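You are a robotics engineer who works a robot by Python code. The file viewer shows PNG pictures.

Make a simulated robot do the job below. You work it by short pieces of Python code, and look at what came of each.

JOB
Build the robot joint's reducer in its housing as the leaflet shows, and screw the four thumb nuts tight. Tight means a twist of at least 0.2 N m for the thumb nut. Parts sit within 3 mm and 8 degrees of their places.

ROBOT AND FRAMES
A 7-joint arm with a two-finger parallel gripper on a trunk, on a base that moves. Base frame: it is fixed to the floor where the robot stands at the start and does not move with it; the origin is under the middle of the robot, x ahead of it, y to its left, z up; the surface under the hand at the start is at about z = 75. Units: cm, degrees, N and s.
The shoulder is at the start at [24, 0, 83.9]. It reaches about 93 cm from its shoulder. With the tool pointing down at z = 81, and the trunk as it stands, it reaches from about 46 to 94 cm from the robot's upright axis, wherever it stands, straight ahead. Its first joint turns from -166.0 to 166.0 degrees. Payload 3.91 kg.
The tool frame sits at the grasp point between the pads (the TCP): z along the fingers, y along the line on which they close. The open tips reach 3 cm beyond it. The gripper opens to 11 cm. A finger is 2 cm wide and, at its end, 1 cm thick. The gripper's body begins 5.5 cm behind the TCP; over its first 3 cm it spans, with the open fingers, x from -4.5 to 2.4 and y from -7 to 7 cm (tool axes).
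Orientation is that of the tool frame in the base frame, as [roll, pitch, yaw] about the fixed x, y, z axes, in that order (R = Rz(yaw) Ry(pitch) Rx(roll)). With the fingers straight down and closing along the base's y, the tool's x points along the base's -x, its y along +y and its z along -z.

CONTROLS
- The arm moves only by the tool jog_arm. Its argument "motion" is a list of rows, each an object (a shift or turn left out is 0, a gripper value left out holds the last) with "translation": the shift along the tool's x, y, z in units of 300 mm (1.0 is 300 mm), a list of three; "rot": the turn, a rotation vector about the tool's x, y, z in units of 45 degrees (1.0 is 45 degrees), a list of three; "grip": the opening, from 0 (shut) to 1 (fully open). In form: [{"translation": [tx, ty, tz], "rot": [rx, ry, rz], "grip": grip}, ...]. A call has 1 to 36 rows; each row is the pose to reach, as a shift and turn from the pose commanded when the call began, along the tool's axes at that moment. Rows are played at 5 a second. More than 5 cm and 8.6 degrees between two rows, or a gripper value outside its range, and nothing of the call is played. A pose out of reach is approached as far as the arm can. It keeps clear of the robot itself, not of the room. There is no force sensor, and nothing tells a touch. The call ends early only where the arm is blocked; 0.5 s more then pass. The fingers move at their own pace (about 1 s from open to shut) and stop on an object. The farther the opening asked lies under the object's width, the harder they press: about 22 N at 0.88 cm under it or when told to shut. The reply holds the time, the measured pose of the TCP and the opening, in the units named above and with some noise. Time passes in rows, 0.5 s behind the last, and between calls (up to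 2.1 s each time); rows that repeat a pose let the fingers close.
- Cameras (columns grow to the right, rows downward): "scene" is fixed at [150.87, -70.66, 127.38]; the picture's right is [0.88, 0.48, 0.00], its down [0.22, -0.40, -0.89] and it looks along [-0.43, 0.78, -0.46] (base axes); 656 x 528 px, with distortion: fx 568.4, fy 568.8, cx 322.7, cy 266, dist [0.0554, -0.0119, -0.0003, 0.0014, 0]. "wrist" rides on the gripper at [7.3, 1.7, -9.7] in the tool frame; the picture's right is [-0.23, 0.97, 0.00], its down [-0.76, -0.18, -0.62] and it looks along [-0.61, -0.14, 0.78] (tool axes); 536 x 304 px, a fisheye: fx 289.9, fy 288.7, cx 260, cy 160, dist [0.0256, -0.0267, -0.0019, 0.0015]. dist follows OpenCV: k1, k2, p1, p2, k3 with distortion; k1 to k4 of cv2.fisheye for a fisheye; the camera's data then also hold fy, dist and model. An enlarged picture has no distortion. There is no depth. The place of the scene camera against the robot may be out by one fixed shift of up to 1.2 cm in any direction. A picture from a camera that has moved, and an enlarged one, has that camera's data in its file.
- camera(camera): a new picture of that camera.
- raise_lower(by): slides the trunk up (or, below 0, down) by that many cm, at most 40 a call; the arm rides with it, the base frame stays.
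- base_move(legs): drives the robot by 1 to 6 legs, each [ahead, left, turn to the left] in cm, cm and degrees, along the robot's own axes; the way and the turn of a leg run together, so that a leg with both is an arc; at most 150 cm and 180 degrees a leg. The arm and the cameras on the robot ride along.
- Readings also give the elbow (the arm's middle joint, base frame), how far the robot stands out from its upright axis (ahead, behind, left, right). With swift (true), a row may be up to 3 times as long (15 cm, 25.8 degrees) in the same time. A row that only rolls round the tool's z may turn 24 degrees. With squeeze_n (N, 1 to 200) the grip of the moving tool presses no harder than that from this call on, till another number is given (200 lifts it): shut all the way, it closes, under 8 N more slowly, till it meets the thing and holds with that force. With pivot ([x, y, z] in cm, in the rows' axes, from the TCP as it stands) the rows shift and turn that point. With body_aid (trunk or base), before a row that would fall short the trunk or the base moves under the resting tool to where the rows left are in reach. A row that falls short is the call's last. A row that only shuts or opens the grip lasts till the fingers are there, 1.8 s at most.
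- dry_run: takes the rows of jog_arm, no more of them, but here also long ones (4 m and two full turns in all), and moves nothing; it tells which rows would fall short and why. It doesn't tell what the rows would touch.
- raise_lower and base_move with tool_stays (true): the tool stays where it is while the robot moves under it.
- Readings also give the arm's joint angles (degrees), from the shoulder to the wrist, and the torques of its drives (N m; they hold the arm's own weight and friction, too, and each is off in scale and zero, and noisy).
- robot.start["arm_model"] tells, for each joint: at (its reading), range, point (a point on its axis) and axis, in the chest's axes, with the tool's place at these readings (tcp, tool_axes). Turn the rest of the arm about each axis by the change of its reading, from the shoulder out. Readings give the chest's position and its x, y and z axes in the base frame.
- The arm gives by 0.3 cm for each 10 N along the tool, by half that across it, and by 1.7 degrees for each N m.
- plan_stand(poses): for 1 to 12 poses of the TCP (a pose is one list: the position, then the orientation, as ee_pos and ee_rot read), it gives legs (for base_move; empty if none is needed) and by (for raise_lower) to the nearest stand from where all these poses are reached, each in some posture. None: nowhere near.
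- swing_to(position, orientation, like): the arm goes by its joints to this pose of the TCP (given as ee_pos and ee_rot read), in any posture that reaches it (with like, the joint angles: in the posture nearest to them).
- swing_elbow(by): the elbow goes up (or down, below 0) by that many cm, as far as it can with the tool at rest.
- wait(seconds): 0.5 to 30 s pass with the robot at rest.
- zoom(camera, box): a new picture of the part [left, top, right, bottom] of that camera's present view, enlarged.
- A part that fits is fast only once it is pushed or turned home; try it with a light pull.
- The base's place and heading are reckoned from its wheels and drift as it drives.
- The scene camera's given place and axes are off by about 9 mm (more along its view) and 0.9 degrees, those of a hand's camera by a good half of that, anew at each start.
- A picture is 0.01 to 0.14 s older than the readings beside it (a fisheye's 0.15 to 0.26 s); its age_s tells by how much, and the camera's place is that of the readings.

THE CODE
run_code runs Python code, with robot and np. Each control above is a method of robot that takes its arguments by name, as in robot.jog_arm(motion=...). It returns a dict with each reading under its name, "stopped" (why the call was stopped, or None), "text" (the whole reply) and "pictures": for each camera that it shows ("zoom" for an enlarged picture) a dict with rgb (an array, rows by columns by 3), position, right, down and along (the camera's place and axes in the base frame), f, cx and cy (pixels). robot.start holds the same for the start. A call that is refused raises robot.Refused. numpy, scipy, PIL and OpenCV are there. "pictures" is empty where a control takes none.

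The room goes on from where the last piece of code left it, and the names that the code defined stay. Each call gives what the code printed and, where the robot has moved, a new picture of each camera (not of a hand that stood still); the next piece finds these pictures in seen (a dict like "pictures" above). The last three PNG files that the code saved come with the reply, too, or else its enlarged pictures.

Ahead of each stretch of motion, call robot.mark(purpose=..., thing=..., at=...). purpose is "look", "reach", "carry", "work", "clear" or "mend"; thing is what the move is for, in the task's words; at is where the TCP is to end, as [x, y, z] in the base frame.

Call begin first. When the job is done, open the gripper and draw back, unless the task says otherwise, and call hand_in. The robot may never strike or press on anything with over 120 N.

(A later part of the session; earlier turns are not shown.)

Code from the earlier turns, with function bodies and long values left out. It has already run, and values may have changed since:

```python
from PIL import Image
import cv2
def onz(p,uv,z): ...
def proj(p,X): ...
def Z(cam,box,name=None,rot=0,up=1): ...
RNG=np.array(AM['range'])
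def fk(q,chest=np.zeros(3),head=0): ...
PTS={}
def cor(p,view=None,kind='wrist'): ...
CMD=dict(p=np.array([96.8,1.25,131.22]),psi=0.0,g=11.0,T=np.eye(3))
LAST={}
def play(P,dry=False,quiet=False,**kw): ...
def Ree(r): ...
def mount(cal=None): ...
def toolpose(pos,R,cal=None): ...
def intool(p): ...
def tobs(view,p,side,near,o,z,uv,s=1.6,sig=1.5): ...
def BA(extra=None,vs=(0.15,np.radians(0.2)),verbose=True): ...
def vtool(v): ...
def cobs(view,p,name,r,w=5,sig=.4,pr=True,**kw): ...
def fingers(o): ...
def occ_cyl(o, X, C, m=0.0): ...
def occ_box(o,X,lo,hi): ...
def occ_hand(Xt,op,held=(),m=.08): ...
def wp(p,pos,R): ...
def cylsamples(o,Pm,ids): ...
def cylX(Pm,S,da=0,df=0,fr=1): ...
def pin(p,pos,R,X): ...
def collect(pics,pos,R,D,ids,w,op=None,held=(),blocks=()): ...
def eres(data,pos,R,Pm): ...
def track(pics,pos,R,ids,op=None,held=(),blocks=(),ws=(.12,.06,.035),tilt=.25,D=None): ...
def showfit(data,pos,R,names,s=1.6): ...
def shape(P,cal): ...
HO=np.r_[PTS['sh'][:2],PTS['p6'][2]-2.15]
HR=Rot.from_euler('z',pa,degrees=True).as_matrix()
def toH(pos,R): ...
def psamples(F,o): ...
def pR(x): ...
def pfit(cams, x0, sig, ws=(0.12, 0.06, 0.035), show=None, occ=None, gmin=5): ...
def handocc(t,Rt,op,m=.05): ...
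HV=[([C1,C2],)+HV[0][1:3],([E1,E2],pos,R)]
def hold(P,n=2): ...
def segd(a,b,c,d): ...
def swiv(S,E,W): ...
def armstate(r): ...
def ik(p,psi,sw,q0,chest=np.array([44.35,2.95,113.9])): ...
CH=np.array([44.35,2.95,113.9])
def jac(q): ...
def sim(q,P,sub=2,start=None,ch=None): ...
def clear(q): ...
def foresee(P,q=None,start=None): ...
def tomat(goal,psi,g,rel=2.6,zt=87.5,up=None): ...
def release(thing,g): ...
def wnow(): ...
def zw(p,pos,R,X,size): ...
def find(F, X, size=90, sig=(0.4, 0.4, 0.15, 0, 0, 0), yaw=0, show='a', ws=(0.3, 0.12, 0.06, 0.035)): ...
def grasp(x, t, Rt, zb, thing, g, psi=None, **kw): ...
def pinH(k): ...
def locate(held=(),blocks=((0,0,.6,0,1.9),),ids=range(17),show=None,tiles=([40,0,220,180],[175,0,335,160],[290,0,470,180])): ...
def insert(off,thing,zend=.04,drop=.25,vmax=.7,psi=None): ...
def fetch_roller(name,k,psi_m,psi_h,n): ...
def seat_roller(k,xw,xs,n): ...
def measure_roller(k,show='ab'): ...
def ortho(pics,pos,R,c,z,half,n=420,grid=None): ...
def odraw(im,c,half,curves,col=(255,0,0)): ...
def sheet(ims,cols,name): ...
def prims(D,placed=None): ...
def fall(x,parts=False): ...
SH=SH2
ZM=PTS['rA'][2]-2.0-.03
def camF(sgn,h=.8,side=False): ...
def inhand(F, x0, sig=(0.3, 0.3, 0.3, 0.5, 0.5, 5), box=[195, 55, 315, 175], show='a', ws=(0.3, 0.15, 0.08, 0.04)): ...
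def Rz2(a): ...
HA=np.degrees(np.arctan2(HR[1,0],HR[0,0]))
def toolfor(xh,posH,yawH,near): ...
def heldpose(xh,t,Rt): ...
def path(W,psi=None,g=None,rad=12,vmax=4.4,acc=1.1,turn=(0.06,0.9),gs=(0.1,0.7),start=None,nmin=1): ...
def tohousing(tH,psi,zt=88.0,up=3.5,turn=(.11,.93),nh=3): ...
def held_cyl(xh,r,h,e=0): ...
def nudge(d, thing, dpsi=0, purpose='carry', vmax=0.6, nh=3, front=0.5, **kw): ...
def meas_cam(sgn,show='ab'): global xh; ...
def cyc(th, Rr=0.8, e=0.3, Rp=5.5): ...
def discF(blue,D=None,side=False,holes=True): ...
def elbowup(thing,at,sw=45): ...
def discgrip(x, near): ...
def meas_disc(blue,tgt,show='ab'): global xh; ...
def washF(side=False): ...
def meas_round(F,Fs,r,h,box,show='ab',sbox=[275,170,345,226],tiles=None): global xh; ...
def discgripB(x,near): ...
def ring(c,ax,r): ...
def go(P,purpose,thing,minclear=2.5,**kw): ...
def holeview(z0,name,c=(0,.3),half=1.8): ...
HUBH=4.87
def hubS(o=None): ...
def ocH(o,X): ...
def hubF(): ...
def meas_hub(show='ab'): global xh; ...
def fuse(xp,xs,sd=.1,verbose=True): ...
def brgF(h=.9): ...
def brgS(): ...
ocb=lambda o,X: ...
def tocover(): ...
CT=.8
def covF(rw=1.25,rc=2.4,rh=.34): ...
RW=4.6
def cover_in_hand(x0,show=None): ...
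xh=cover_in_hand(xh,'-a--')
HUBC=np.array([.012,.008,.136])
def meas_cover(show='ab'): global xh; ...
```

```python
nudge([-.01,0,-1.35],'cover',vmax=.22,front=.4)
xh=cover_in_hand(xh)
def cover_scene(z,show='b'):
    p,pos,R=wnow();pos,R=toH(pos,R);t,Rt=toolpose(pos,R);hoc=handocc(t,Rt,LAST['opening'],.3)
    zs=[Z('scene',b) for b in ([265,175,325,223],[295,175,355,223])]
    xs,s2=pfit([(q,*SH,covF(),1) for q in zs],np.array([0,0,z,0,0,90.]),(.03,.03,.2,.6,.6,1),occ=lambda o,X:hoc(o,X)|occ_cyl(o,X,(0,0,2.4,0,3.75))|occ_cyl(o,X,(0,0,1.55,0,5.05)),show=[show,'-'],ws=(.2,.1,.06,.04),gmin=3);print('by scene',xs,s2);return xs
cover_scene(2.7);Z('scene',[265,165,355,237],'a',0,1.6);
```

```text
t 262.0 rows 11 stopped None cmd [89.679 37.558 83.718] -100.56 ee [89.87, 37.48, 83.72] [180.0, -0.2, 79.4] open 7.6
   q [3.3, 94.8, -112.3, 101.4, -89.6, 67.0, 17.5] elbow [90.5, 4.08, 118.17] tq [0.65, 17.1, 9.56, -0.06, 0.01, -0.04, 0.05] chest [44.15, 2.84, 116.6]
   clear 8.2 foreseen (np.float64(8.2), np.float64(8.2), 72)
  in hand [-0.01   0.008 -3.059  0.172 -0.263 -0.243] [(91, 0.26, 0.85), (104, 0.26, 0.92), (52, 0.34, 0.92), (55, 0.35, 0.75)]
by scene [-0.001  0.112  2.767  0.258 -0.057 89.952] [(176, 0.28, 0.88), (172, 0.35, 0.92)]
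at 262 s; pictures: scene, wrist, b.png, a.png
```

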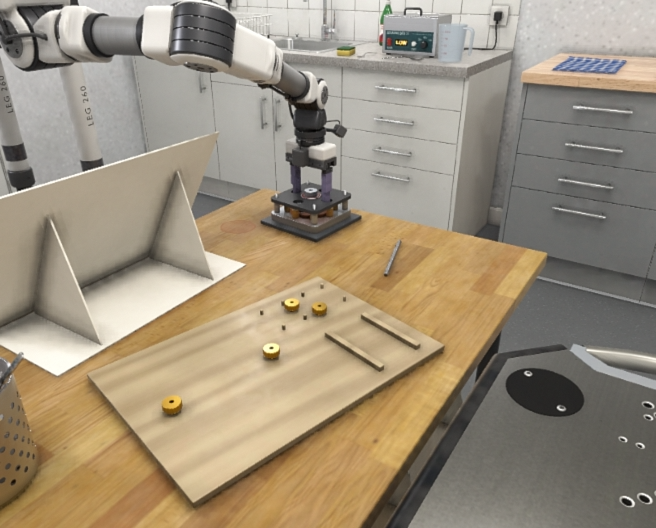

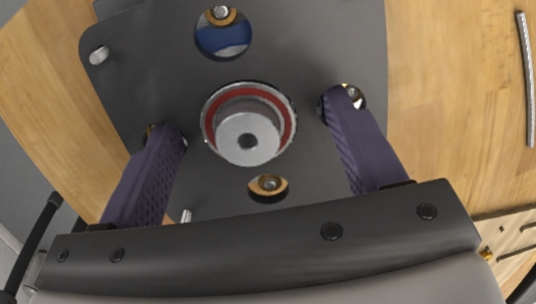

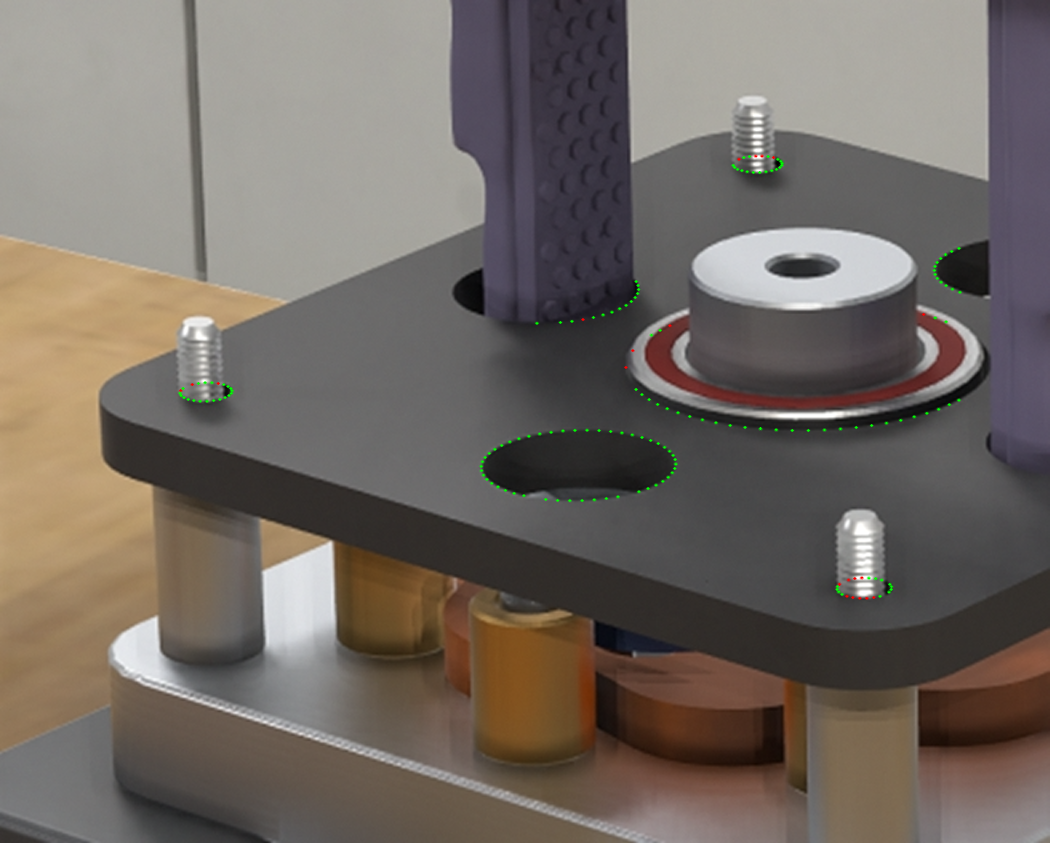

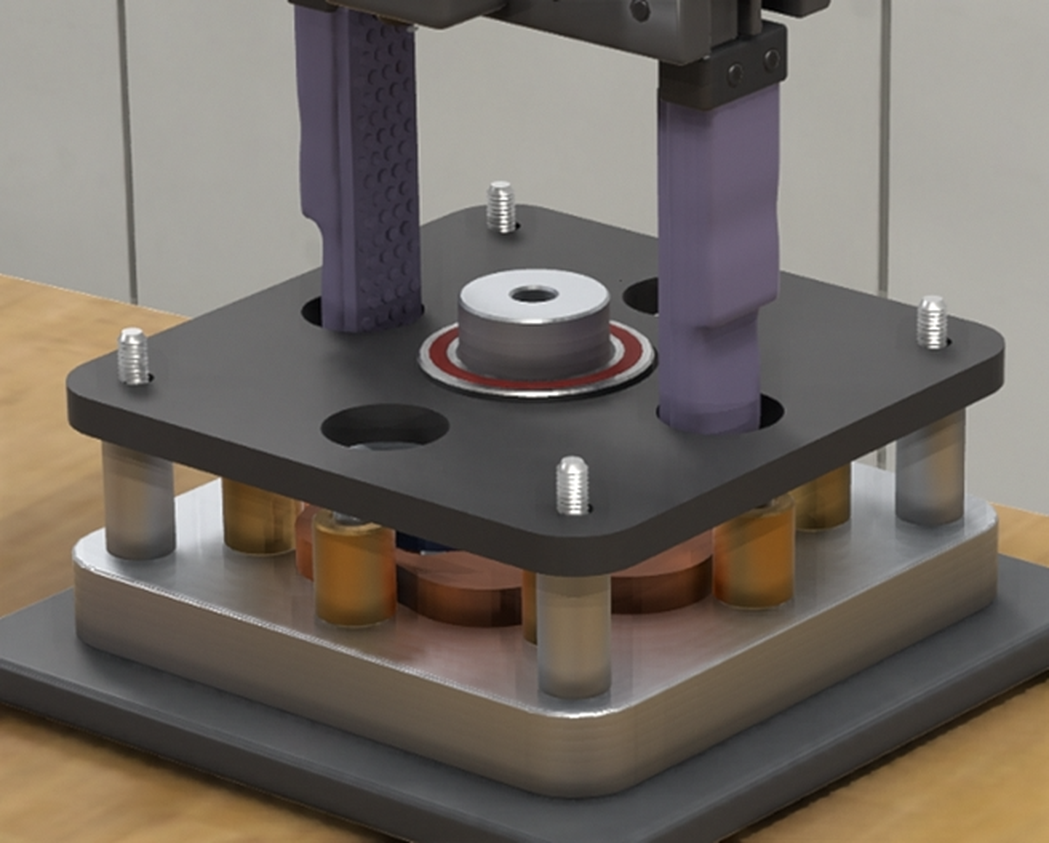

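```python
zn=Z('scene',[250,270,360,358],'a',0,1.6);print({k:PTS[k] for k in ('n1','n2','n3','n4')})
print(RNG)
```

```text
{'n1': array([105.907, -28.508,  77.639]), 'n2': array([106.905,   0.242,  77.632]), 'n3': array([111.613,   1.403,  77.628]), 'n4': array([110.984, -12.486,  77.637])}
[[-164.  164.]
 [ -66.  124.]
 [-147.  147.]
 [   2.  147.]
 [-164.  164.]
 [-115.  115.]
 [-172.  172.]]
at 262 s; pictures: a.png
```

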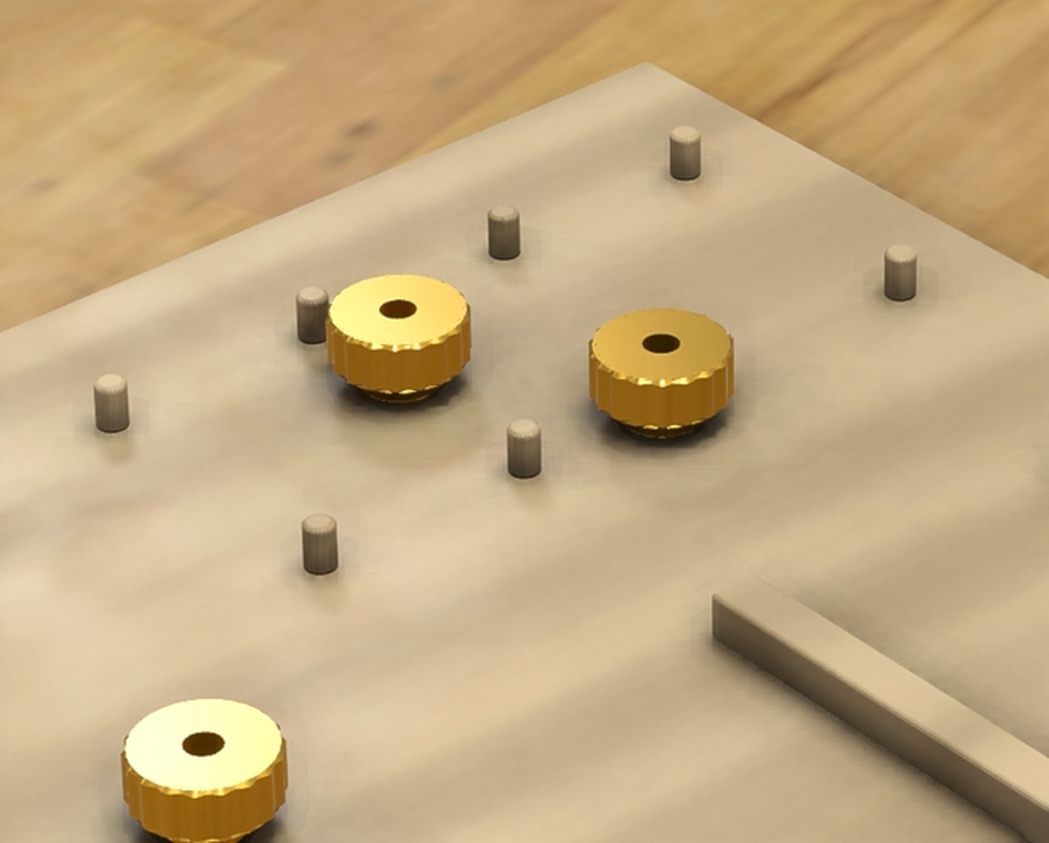

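```python
q=cor(zn,'S');uv=(np.array([[685,132],[504,212],[900,251],[312,293],[111,380],[524,425],[319,520]])+.5)/1.6-.5
PEG=onz(q,uv,np.full(len(uv),ZM+.87));print(PEG)
print(onz(q,(np.array([[398,308],[660,343],[203,743]])+.5)/1.6-.5,np.full(3,77.63)))
def room(n,psi,op=3.8,others=()):
    c=PTS[n][:2];Rr=Rz2(psi+180)[:2,:2];m=9
    for P_,r in [(a[:2],.27) for a in PEG]+[(PTS[o][:2],1.25) for o in others]:
        v=np.abs(Rr.T@(P_-c));d=np.hypot(max(v[0]-1,0),max(v[1]-op/2-1.15,1.15-v[1],0))-r;m=min(m,d)
    return round(m,1)
for n,o in (('n2',['n3']),('n3',[]),('n3',['n2']),('n4',[])):
    print(n,o,[(ps,room(n,ps,others=o)) for ps in range(0,-181,-10)])
```

```text
[[107.81    9.362  76.939]
 [106.269   5.112  76.939]
 [113.42    7.27   76.939]
 [104.647   0.953  76.939]
 [103.077  -3.242  76.939]
 [110.264  -1.12   76.939]
 [108.681  -5.338  76.939]]
[[106.905   0.259  77.63 ]
 [111.6     1.391  77.63 ]
 [110.973 -12.455  77.63 ]]
n2 ['n3'] [(0, np.float64(1.1)), (-10, np.float64(1.3)), (-20, np.float64(1.4)), (-30, np.float64(1.2)), (-40, np.float64(0.8)), (-50, np.float64(0.5)), (-60, np.float64(0.4)), (-70, np.float64(0.2)), (-80, np.float64(-0.2)), (-90, np.float64(-0.3)), (-100, np.float64(-0.3)), (-110, np.float64(-0.3)), (-120, np.float64(-0.3)), (-130, np.float64(-0.3)), (-140, np.float64(0.0)), (-150, np.float64(0.3)), (-160, np.float64(0.6)), (-170, np.float64(0.8)), (-180, np.float64(1.1))]
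n3 [] [(0, np.float64(0.1)), (-10, np.float64(-0.3)), (-20, np.float64(-0.3)), (-30, np.float64(-0.3)), (-40, np.float64(-0.3)), (-50, np.float64(-0.2)), (-60, np.float64(0.2)), (-70, np.float64(0.6)), (-80, np.float64(1.0)), (-90, np.float64(1.3)), (-100, np.float64(1.5)), (-110, np.float64(1.7)), (-120, np.float64(1.9)), (-130, np.float64(1.6)), (-140, np.float64(1.4)), (-150, np.float64(1.2)), (-160, np.float64(0.9)), (-170, np.float64(0.5)), (-180, np.float64(0.1))]
n3 ['n2'] [(0, np.float64(0.1)), (-10, np.float64(-0.3)), (-20, np.float64(-0.3)), (-30, np.float64(-0.3)), (-40, np.float64(-0.3)), (-50, np.float64(-0.2)), (-60, np.float64(0.2)), (-70, np.float64(0.5)), (-80, np.float64(0.5)), (-90, np.float64(0.4)), (-100, np.float64(0.4)), (-110, np.float64(0.7)), (-120, np.float64(1.2)), (-130, np.float64(1.6)), (-140, np.float64(1.4)), (-150, np.float64(1.2)), (-160, np.float64(0.9)), (-170, np.float64(0.5)), (-180, np.float64(0.1))]
n4 [] [(0, np.float64(4.0)), (-10, np.float64(4.1)), (-20, np.float64(4.3)), (-30, np.float64(4.7)), (-40, np.float64(5.2)), (-50, np.float64(5.7)), (-60, np.float64(6.1)), (-70, np.float64(6.3)), (-80, np.float64(6.2)), (-90, np.float64(5.9)), (-100, np.float64(5.4)), (-110, np.float64(4.9)), (-120, np.float64(4.5)), (-130, np.float64(4.2)), (-140, np.float64(4.0)), (-150, np.float64(4.1)), (-160, np.float64(4.2)), (-170, np.float64(4.1)), (-180, np.float64(4.0))]
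at 262 s; pictures: none, as the robot has not moved
```

```python
CH[:]=LAST['chest position']
STUD={'A':np.array([5.6,-5.6]),'B':np.array([-5.6,5.6]),'C':np.array([-5.6,-5.6]),'D':np.array([5.6,5.6])}
def tonut(n,psi,a,ps0,g0,zt=88.0):
    goal=np.r_[PTS[n][:2],ZM+1.55+1.0+3];W=[np.r_[a[:2],zt+.5]]+([[101,19,zt]] if n in('n1','n4') or a[0]<87 else [])+[np.r_[goal[:2],zt-2],goal]
    return hold(path(W,psi=psi,g=3.8,rad=[2.5,12,3.2] if len(W)==4 else [2.5,3.2],start=(a,ps0,g0),turn=(.1,.9),gs=(.25,.7)),2)
def tostud(S,psi,a,ps0,g0,zt=88.0):
    goal=HO+HR@np.r_[STUD[S],4.52+.55+3.3]-np.array([.15,.05,-.05]);W=[np.r_[a[:2],zt-2]]+([[101,19,zt]] if a[1]<-10 else [])+[np.r_[goal[:2],zt+1],goal]
    return hold(path(W,psi=psi,g=g0,rad=[3.2,12,2.2] if len(W)==4 else [3.2,2.2],start=(a,ps0,g0),turn=(.1,.9)),3)
for sw in (None,55,45):
    q=np.array(LAST['joint angles'],float)
    if sw: q,_=ik(fk(q,CH)[0],CMD['psi'],sw,q,CH)
    a,ps=CMD['p'].copy(),CMD['psi'];print('swivel',sw)
    for n,pn,S in (('n2',-22,'A'),('n3',-80,'B'),('n4',-25,'D'),('n1',-40,'C')):
        P=tonut(n,pn,a,ps,3.8);P+=[(P[-1][0]-[0,0,2.25],pn,3.8)];f=foresee(P,q,(a,ps));q=sim(q,P,start=(a,ps))[-1];a,ps=P[-1][:2];print(n,len(P),f)
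        P=tostud(S,60,a,ps,1.5);f=foresee(P,q,(a,ps));q=sim(q,P,start=(a,ps))[-1];a,ps=P[-1][:2];print(' ',S,len(P),f)
        P=[(a-[0,0,1],ps-20*k,1.5) for k in range(1,16)];f=foresee(P,q,(a,ps));q=sim(q,P,start=(a,ps))[-1];a,ps=P[-1][:2];print('   turn',f)
```

```text
swivel None
n2 19 (np.float64(7.1), np.float64(7.1), 69, array([  45.,   92., -117.,   91.,  -89.,   63., -112.]))
  A 17 (np.float64(7.4), np.float64(9.0), 74, array([  15.,   95., -108.,  104.,  -89.,   71., -151.]))
   turn (np.float64(8.2), np.float64(8.2), 75, array([  15.,   94., -109.,  104.,  -91.,   71.,  149.]))
n3 29 (np.float64(4.8), np.float64(4.8), 76, array([  40.,   86., -111.,   80.,  -90.,   69.,  -60.]))
  B 26 (np.float64(5.0), np.float64(8.4), 80, array([  -5.,   90., -104.,   98.,  -92.,   76., -137.]))
   turn (np.float64(3.7), np.float64(3.7), 91, array([  -3.,   81.,  -98.,   98., -100.,   83.,  162.]))
n4 37 (np.float64(2.8), np.float64(2.8), 81, array([  53.,   83., -107.,   76.,  -93.,   72., -131.]))
  D 22 (np.float64(3.1), np.float64(6.7), 85, array([  -1.,   86., -100.,   84.,  -93.,   79., -154.]))
   turn (np.float64(2.4), np.float64(2.4), 96, array([  -0.,   78.,  -93.,   84., -102.,   86.,  144.]))
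n1 35 (np.float64(0.7), np.float64(0.7), 82, array([  67.,   82., -105.,   71.,  -93.,   73., -134.]))
  C 25 (np.float64(1.0), np.float64(4.2), 87, array([  13.,   86., -103.,  118., -100.,   81., -134.]))
   turn (np.float64(-5.6), np.float64(-4.6), 119, array([  16.,   58.,  -88.,  118., -118.,  106.,  157.]))
swivel 55
n2 19 (np.float64(9.4), np.float64(9.4), 60, array([  41.,   98., -124.,   91.,  -82.,   57., -113.]))
  A 17 (np.float64(9.7), np.float64(10.4), 67, array([  13.,  100., -113.,  104.,  -85.,   65., -152.]))
   turn (np.float64(9.9), np.float64(13.0), 49, array([   5.,  112., -128.,  104.,  -73.,   50.,  145.]))
n3 29 (np.float64(7.7), np.float64(7.7), 67, array([  38.,   92., -118.,   80.,  -83.,   63.,  -60.]))
  B 26 (np.float64(7.9), np.float64(10.0), 75, array([  -6.,   94., -108.,   98.,  -89.,   72., -137.]))
   turn (np.float64(9.5), np.float64(10.4), 72, array([  -7.,   95., -111.,   98.,  -87.,   69.,  163.]))
n4 37 (np.float64(4.9), np.float64(4.9), 74, array([  51.,   87., -112.,   76.,  -87.,   68., -131.]))
  D 22 (np.float64(5.2), np.float64(8.4), 79, array([  -2.,   90., -104.,   84.,  -89.,   76., -154.]))
   turn (np.float64(8.0), np.float64(9.0), 76, array([  -2.,   91., -107.,   84.,  -87.,   73.,  145.]))
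n1 35 (np.float64(2.3), np.float64(2.3), 75, array([  65.,   86., -111.,   71.,  -87.,   69., -134.]))
  C 25 (np.float64(2.7), np.float64(5.9), 80, array([  12.,   91., -106.,  118.,  -97.,   75., -133.]))
   turn (np.float64(-4.9), np.float64(-4.9), 111, array([  16.,   65.,  -92.,  118., -114.,  100.,  160.]))
swivel 45
n2 19 (np.float64(9.5), np.float64(9.5), 59, array([  41.,   98., -124.,   91.,  -81.,   56., -113.]))
  A 17 (np.float64(9.8), np.float64(10.5), 67, array([  13.,  101., -113.,  104.,  -85.,   65., -152.]))
   turn (np.float64(10.0), np.float64(13.2), 48, array([   4.,  113., -128.,  104.,  -72.,   50.,  145.]))
n3 29 (np.float64(7.7), np.float64(7.7), 67, array([  38.,   92., -118.,   80.,  -83.,   63.,  -60.]))
  B 26 (np.float64(7.9), np.float64(10.0), 75, array([  -6.,   94., -108.,   98.,  -89.,   72., -137.]))
   turn (np.float64(9.5), np.float64(10.4), 72, array([  -7.,   95., -111.,   98.,  -87.,   69.,  163.]))
n4 37 (np.float64(4.9), np.float64(4.9), 74, array([  51.,   87., -112.,   76.,  -87.,   68., -131.]))
  D 22 (np.float64(5.2), np.float64(8.5), 79, array([  -2.,   90., -104.,   84.,  -89.,   76., -154.]))
   turn (np.float64(8.0), np.float64(9.0), 76, array([  -2.,   91., -107.,   84.,  -87.,   73.,  145.]))
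n1 35 (np.float64(2.4), np.float64(2.4), 75, array([  65.,   86., -111.,   71.,  -87.,   69., -134.]))
  C 25 (np.float64(2.7), np.float64(5.9), 80, array([  12.,   91., -106.,  118.,  -97.,   75., -133.]))
   turn (np.float64(-4.8), np.float64(-4.8), 111, array([  16.,   65.,  -92.,  118., -114.,  100.,  160.]))
at 262 s; pictures: none, as the robot has not moved
```

```python
def sw_(q): _,_,PP,_=fk(q,CH);return round(swiv(PP[1],PP[3],PP[5]))
for S in 'ABCD':
    a=HO+HR@np.r_[STUD[S],7.3]
    for sw in (58,64,70,75):
        q,_=ik(a,60,sw,np.array([5,100,-113,104,-85,65,-150.]),CH);ps=60;out=[sw_(q),round(q[6])];mc=99
        for k in range(3):
            for e in (-240,60):
                P=[(a,ps+(e-ps)*j/13,1.5) for j in range(1,14)];Q=sim(q,P,start=(a,ps));q=Q[-1];ps=e;out.append(sw_(q));mc=min(mc,min(clear(x) for x in Q[::4]))
                if k==0 and e==-240: out.append(('q7',round(q[6])))
        print(S,out,round(mc,1))
```

```text
A [58, -153, 40, ('q7', 142), 67, 48, 68, 51, 68] 9.4
A [64, -152, 43, ('q7', 143), 67, 49, 68, 51, 68] 9.4
A [70, -152, 60, ('q7', 147), 70, 61, 71, 62, 71] 9.0
A [75, -152, 79, ('q7', 148), 75, 78, 75, 78, 75] 7.5
B [58, -139, 39, ('q7', 155), 68, 46, 69, 49, 70] 11.0
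B [64, -138, 40, ('q7', 155), 68, 46, 69, 49, 70] 11.0
B [70, -137, 53, ('q7', 160), 70, 54, 71, 56, 71] 10.6
B [75, -137, 72, ('q7', 163), 75, 72, 75, 72, 75] 9.4
C [58, -132, 52, ('q7', 167), 62, 55, 62, 55, 62] 9.8
C [64, -132, 63, ('q7', 168), 64, 63, 64, 63, 64] 9.3
C [70, -132, 82, ('q7', 167), 70, 82, 70, 81, 70] 4.6
C [75, -132, 97, ('q7', 164), 75, 96, 74, 95, 74] 0.6
D [58, -157, 39, ('q7', 136), 70, 44, 71, 47, 72] 10.1
D [64, -156, 39, ('q7', 136), 70, 44, 71, 47, 72] 10.1
D [70, -155, 43, ('q7', 138), 71, 46, 72, 48, 72] 10.0
D [75, -155, 60, ('q7', 143), 75, 62, 76, 63, 76] 8.8
at 262 s; pictures: none, as the robot has not moved
```

```python
g=CMD['p']-[0,0,.12];robot.mark(purpose='carry',thing='cover',at=g.round(1).tolist());play([(g,CMD['psi'],CMD['g'])]*2,quiet=True)
release('cover',8.24)
P=tonut('n2',-22,CMD['p'].copy(),CMD['psi'],CMD['g']);print([ (r[0].round(2).tolist(),round(r[1]),round(r[2],1)) for r in P[:5]])
go(P,'reach','thumb nut')
p,pos,R=wnow();z=zw(p,pos,R,PTS['n2']-[0,0,.5],80);Image.fromarray(cv2.resize(np.ascontiguousarray(z['rgb']),None,fx=1.6,fy=1.6,interpolation=cv2.INTER_CUBIC)).save('a.png')
cover_scene(2.65,'b');Z('scene',[265,280,325,328],'c',0,1.6);
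```

```text
[([89.68, 37.56, 84.1], -101, 8.2), ([89.68, 37.56, 85.62], -99, 8.2), ([89.99, 36.89, 87.94], -94, 8.2), ([91.43, 33.76, 88.25], -89, 8.2), ([93.12, 30.1, 88.0], -83, 8.0)]
t 267.1 rows 18 stopped None cmd [106.905   0.242  81.619] -22.0 ee [107.11, 0.29, 81.59] [179.8, -0.2, 158.1] open 3.85
   q [45.6, 93.7, -115.2, 92.6, -86.9, 64.6, -112.7] elbow [81.62, -20.72, 117.2] tq [0.75, 17.99, 8.27, -0.06, -0.01, -0.02, 0.04] chest [44.14, 2.84, 116.6]
   clear 8.3 foreseen (np.float64(8.3), np.float64(8.3), 69)
by scene [-0.005  0.082  2.748 -0.208  0.17  89.981] [(121, 0.39, 0.82), (181, 0.35, 0.88)]
at 267 s; pictures: scene, wrist, a.png, b.png, c.png
```

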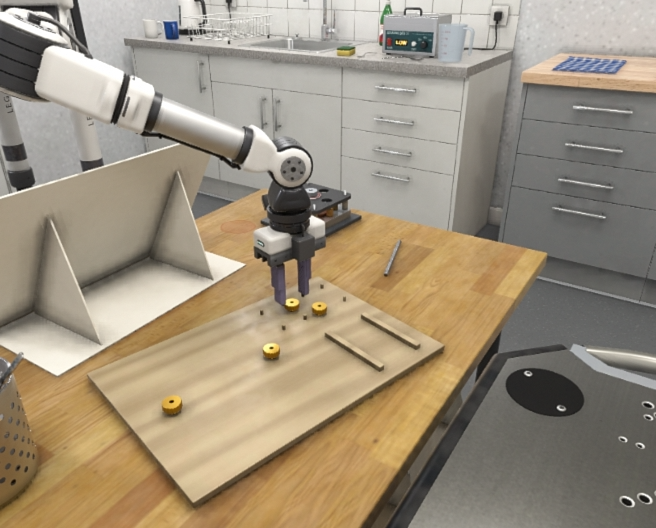

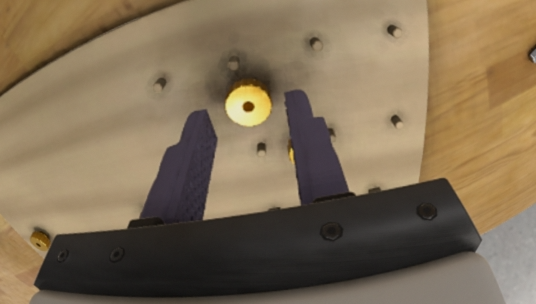

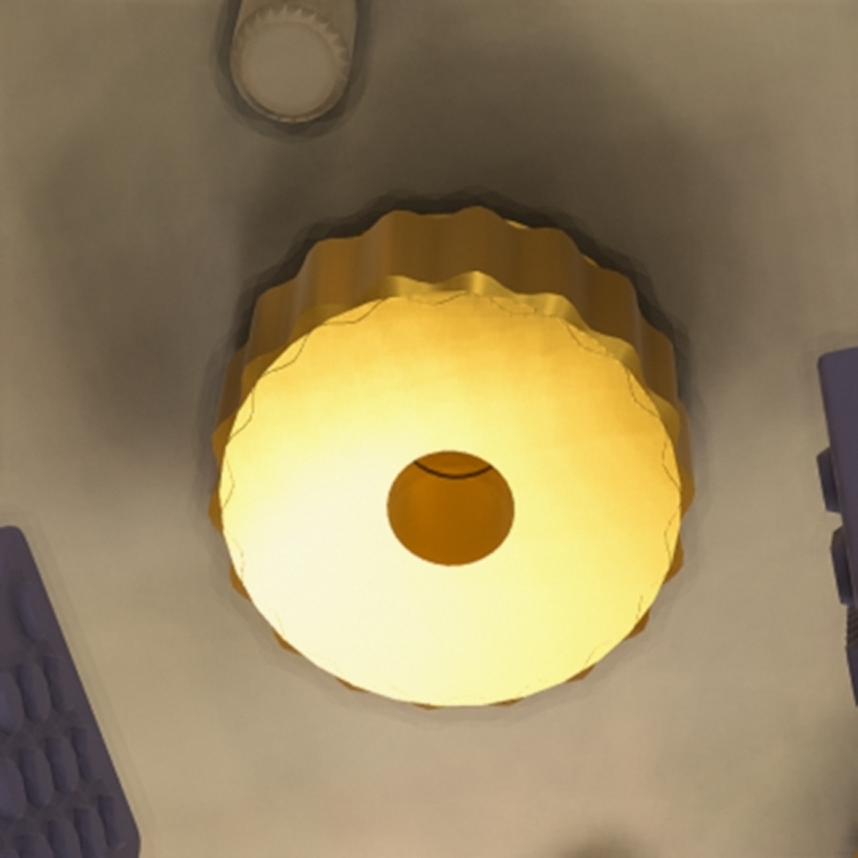

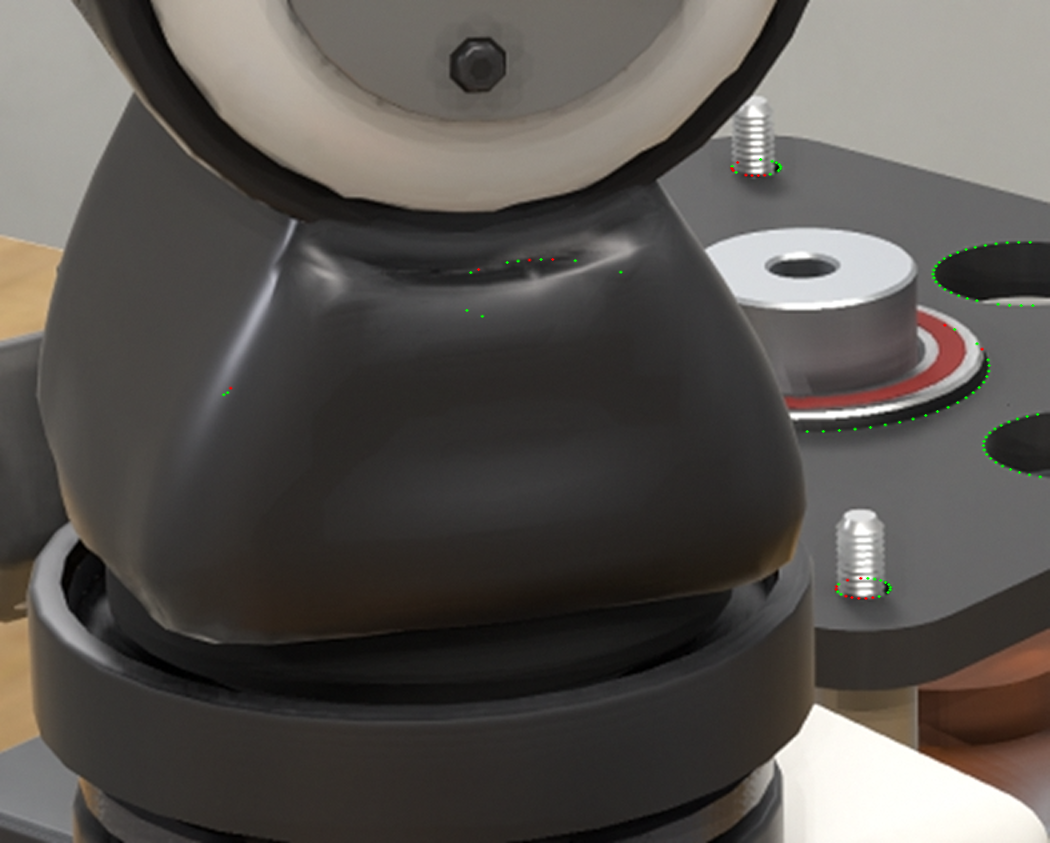

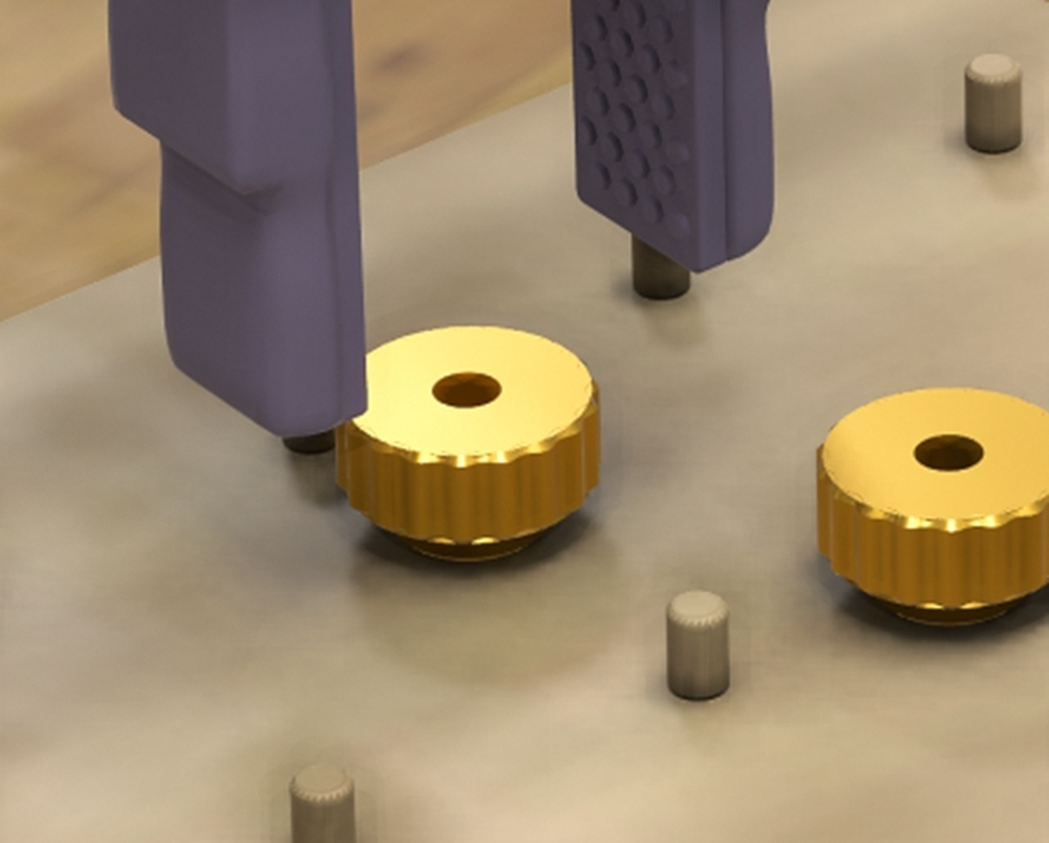

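```python
NH=1.55
def nutF(rt=1.185): return [('c',.325,NH,'all',0),('c',rt,NH,'all',0)]
p,pos,R=wnow();t,Rt=toolpose(pos,R);z=zw(p,pos,R,PTS['n2'],80);zs=Z('scene',[265,280,325,328]);qs=cor(zs,'S')
for rt in (1.15,1.17,1.185,1.2):
    x,st=pfit([(z,pos,R,nutF(rt),1)],np.r_[PTS['n2'][:2],ZM,0,0,0],(.4,.4,.3,0,0,0),ws=(.3,.12,.06,.035),show='a' if rt==1.185 else None);print(rt,x[:3],st)
print(t)
# nut profile from the scene view
X0=onz(qs,[[(466.5+.5)/1.6-.5,(389.5+.5)/1.6-.5]],[77.63])[0];v=np.array(qs['position'])-X0;v[2]=0;v/=np.linalg.norm(v)
for r,zz_ in ((1.25,0),(1.25,-.1),(1.25,-.9),(1.25,-1.0),(1.19,-1.0),(.7,-1.5),(.7,-1.6),(.6,-1.5),(.6,-1.6)): print(r,zz_,((proj(qs,X0+v*r+[0,0,zz_])[0]+.5)*1.6-.5).round())
```

```text
1.15 [106.735   0.486  76.814] [(69, 0.39, 0.94)]
1.17 [106.827   0.41   76.59 ] [(69, 0.16, 0.96)]
1.185 [106.89    0.358  76.431] [(70, 0.28, 0.99)]
1.2 [106.959   0.301  76.26 ] [(70, 0.25, 0.83)]
[107.121   0.26   81.649]
1.25 0 [469. 457.]
1.25 -0.1 [469. 466.]
1.25 -0.9 [472. 537.]
1.25 -1.0 [472. 545.]
1.19 -1.0 [472. 542.]
0.7 -1.5 [472. 559.]
0.7 -1.6 [473. 568.]
0.6 -1.5 [472. 554.]
0.6 -1.6 [472. 562.]
at 267 s; pictures: a.png
```

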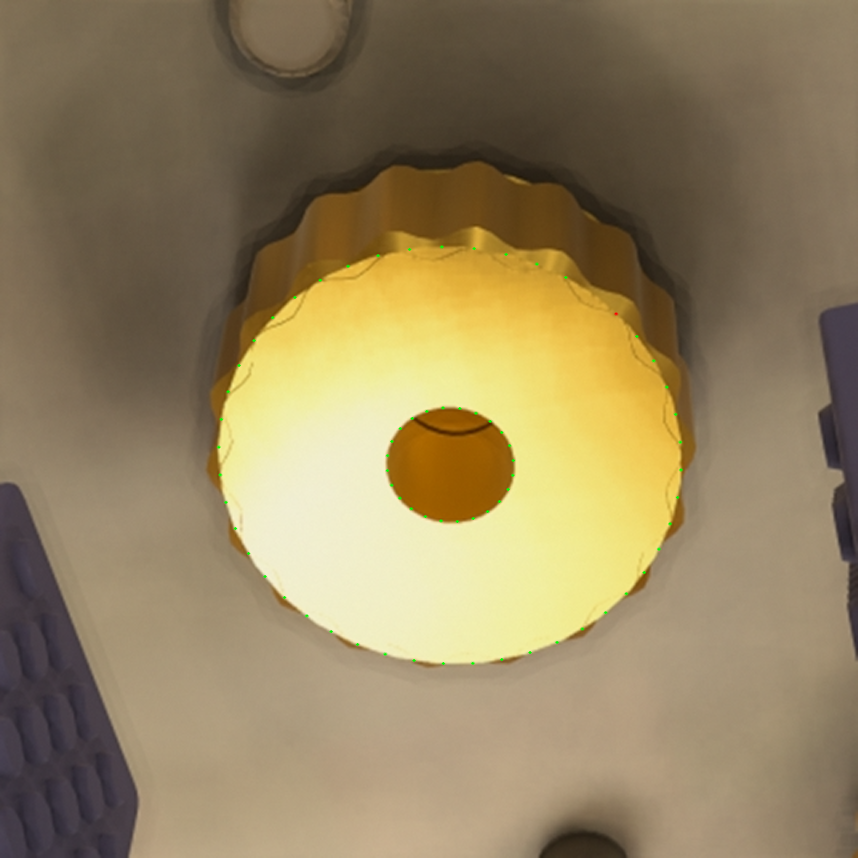

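```python
top=x[:3]+[0,0,NH];dw=(top-pos)/np.linalg.norm(top-pos);o2=np.array(qs['position']);d2=(X0-o2)/np.linalg.norm(X0-o2)
s=np.linalg.lstsq(np.c_[dw,-d2],o2-pos,rcond=None)[0];A=pos+s[0]*dw;B=o2+s[1]*d2;print(A,B,np.linalg.norm(A-B),'rt',1.2*s[0]/np.linalg.norm(top-pos))
print('px/cm scene',qs['f']*1.6/((X0-o2)@np.array(qs['along'])),'width',265/(qs['f']*1.6/((X0-o2)@np.array(qs['along']))))
# pegs as a check of the mat's height in this view
for g in PEG[:4]:
    try:
        zz1=zw(p,pos,R,g,50);print(g,((pin(zz1,pos,R,g[None])[0]+.5)).round())
    except Exception as e: print(e)
im=cv2.resize(np.ascontiguousarray(zz1['rgb']),None,fx=1.6,fy=1.6);u=(pin(zz1,pos,R,PEG[3][None])[0]+.5)*1.6-.5;cv2.circle(im,tuple(int(v) for v in u),4,(255,0,0),-1);Image.fromarray(im).save('a.png')
```

```text
[107.021   0.25   77.657] [106.947   0.195  77.645] 0.09279769768032178 rt 1.213372122599398
px/cm scene 102.9985233123236 width 2.57285242038313
[107.81    9.362  76.939] [243. 297.]
[106.269   5.112  76.939] [261. 283.]
[113.42    7.27   76.939] [256. 279.]
[104.647   0.953  76.939] [274. 273.]
at 267 s; pictures: a.png
```

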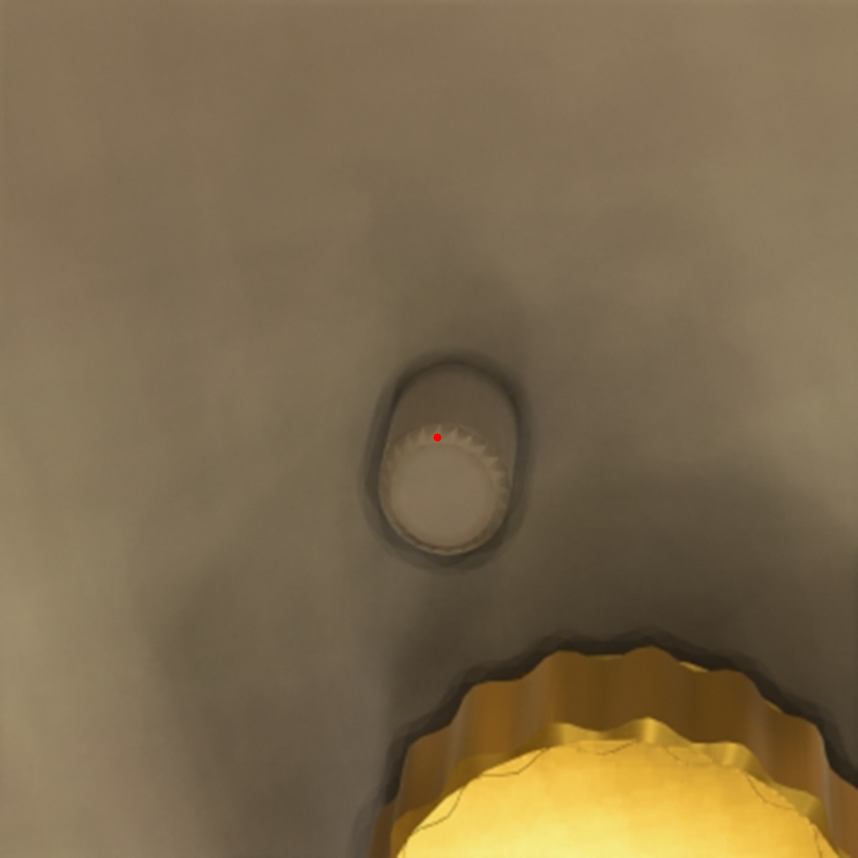

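```python
NH=1.58
def nutF(): return [('c',.333,NH,'all',0),('c',1.213,NH,'all',0)]
x,t,Rt,st=find(nutF(),np.r_[107.02,.25,ZM],size=80,sig=(.4,.4,.1,0,0,0),ws=(.12,.06,.035),show='-')
grasp(x,t,Rt,3.35,'thumb nut',1.4)
NB=[208,75,288,155]
xh=inhand(nutF(),np.array([0,0,-3.35,0,0,0.]),box=NB,sig=(.3,.3,.1,0,0,0),show='a',ws=(.2,.1,.06,.035))
```

```text
found [107.02    0.251  76.082   0.      0.      0.   ] [(71, 0.14, 0.99)] vs map [-0.     0.001  0.013] tool [107.121   0.26   81.649] tool-cmd [0.217 0.019 0.029]
t 268.9 rows 6 stopped None cmd [106.805   0.218  79.403] -22.0 ee [107.11, 0.12, 79.36] [179.9, -0.2, 158.1] open 2.44
   q [45.0, 91.7, -116.8, 91.1, -88.4, 63.1, -112.8] elbow [81.97, -20.26, 115.9] tq [0.36, 17.11, 8.16, 0.04, 0.03, -0.11, 0.07] chest [44.14, 2.83, 116.6]
   clear 7.0 foreseen (np.float64(7.1), np.float64(7.1), 69)
  in hand [ 0.048  0.004 -3.31   0.     0.     0.   ] [(62, 0.36, 0.95)]
at 269 s; pictures: scene, wrist, a.png
```

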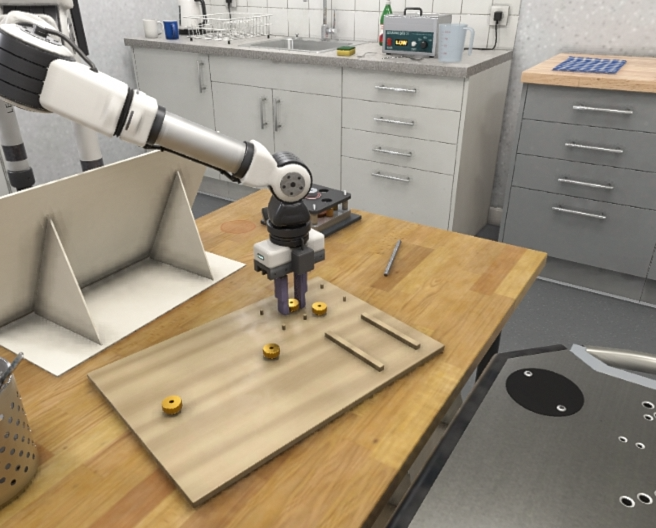

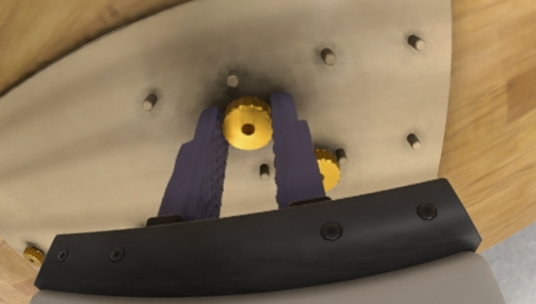

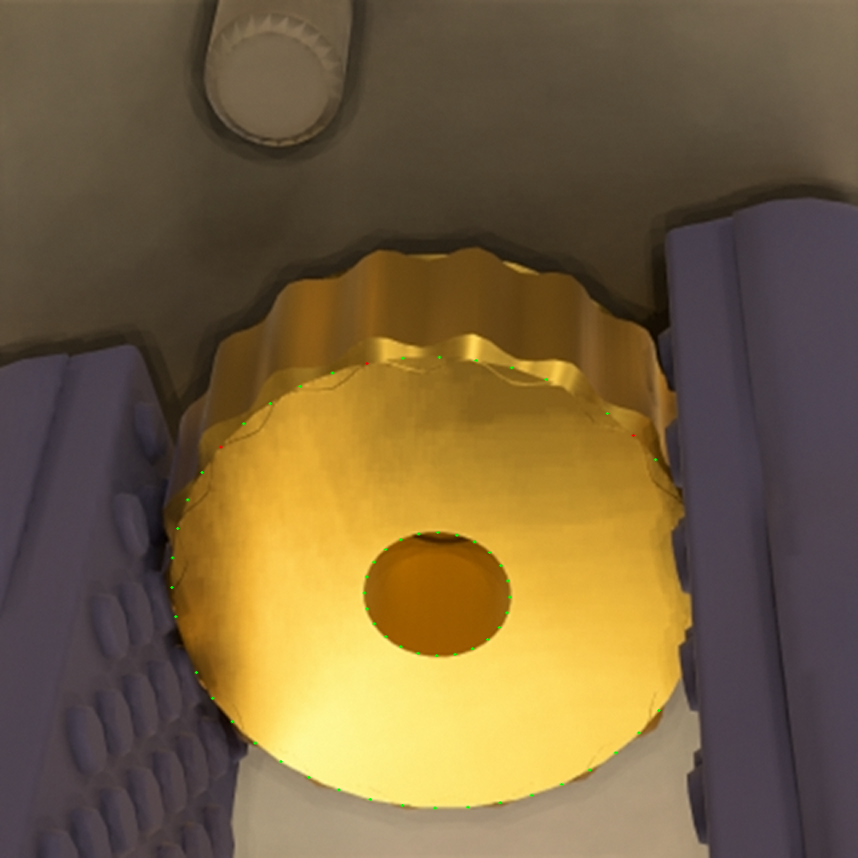

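```python
def tostud(S,psi,a,ps0,g0,zt=88.0,xh=np.array([0,0,-3.3]),off=np.array([.15,.05,-.05])):
    th=psi+180-HA;goal=HO+HR@(np.r_[STUD[S],4.52+.55]-Rz2(th)@xh[:3])-off;W=[np.r_[a[:2],zt-2]]+([[101,19,zt]] if a[1]<-10 else [])+[np.r_[goal[:2],zt+1],goal]
    return hold(path(W,psi=psi,g=g0,rad=[3.2,12,2.2] if len(W)==4 else [3.2,2.2],start=(a,ps0,g0),turn=(.1,.9)),3)
P=tostud('A',60,CMD['p'].copy(),CMD['psi'],CMD['g'],xh=xh)
go(P,'carry','thumb nut')
xh=inhand(nutF(),xh,box=NB,sig=(.3,.3,.1,0,0,0),show='-',ws=(.1,.06,.035))
Z('wrist',[120,0,400,280],'a',0,1.6);Z('scene',[290,183,340,223],'b',0,1.6);
```

```text
t 272.4 rows 17 stopped None cmd [94.195 30.943 86.302] 60.0 ee [94.31, 30.86, 86.27] [179.8, 0.0, -120.3] open 2.44
   q [14.8, 95.1, -108.7, 104.2, -89.2, 70.5, -151.4] elbow [89.85, -2.7, 118.68] tq [0.88, 15.52, 9.24, 0.08, 0.06, -0.03, 0.06] chest [44.15, 2.84, 116.6]
   clear 8.9 foreseen (np.float64(7.4), np.float64(9.0), 74)
  in hand [ 0.055 -0.001 -3.297  0.     0.     0.   ] [(62, 0.42, 0.87)]
at 272 s; pictures: scene, wrist, a.png, b.png
```

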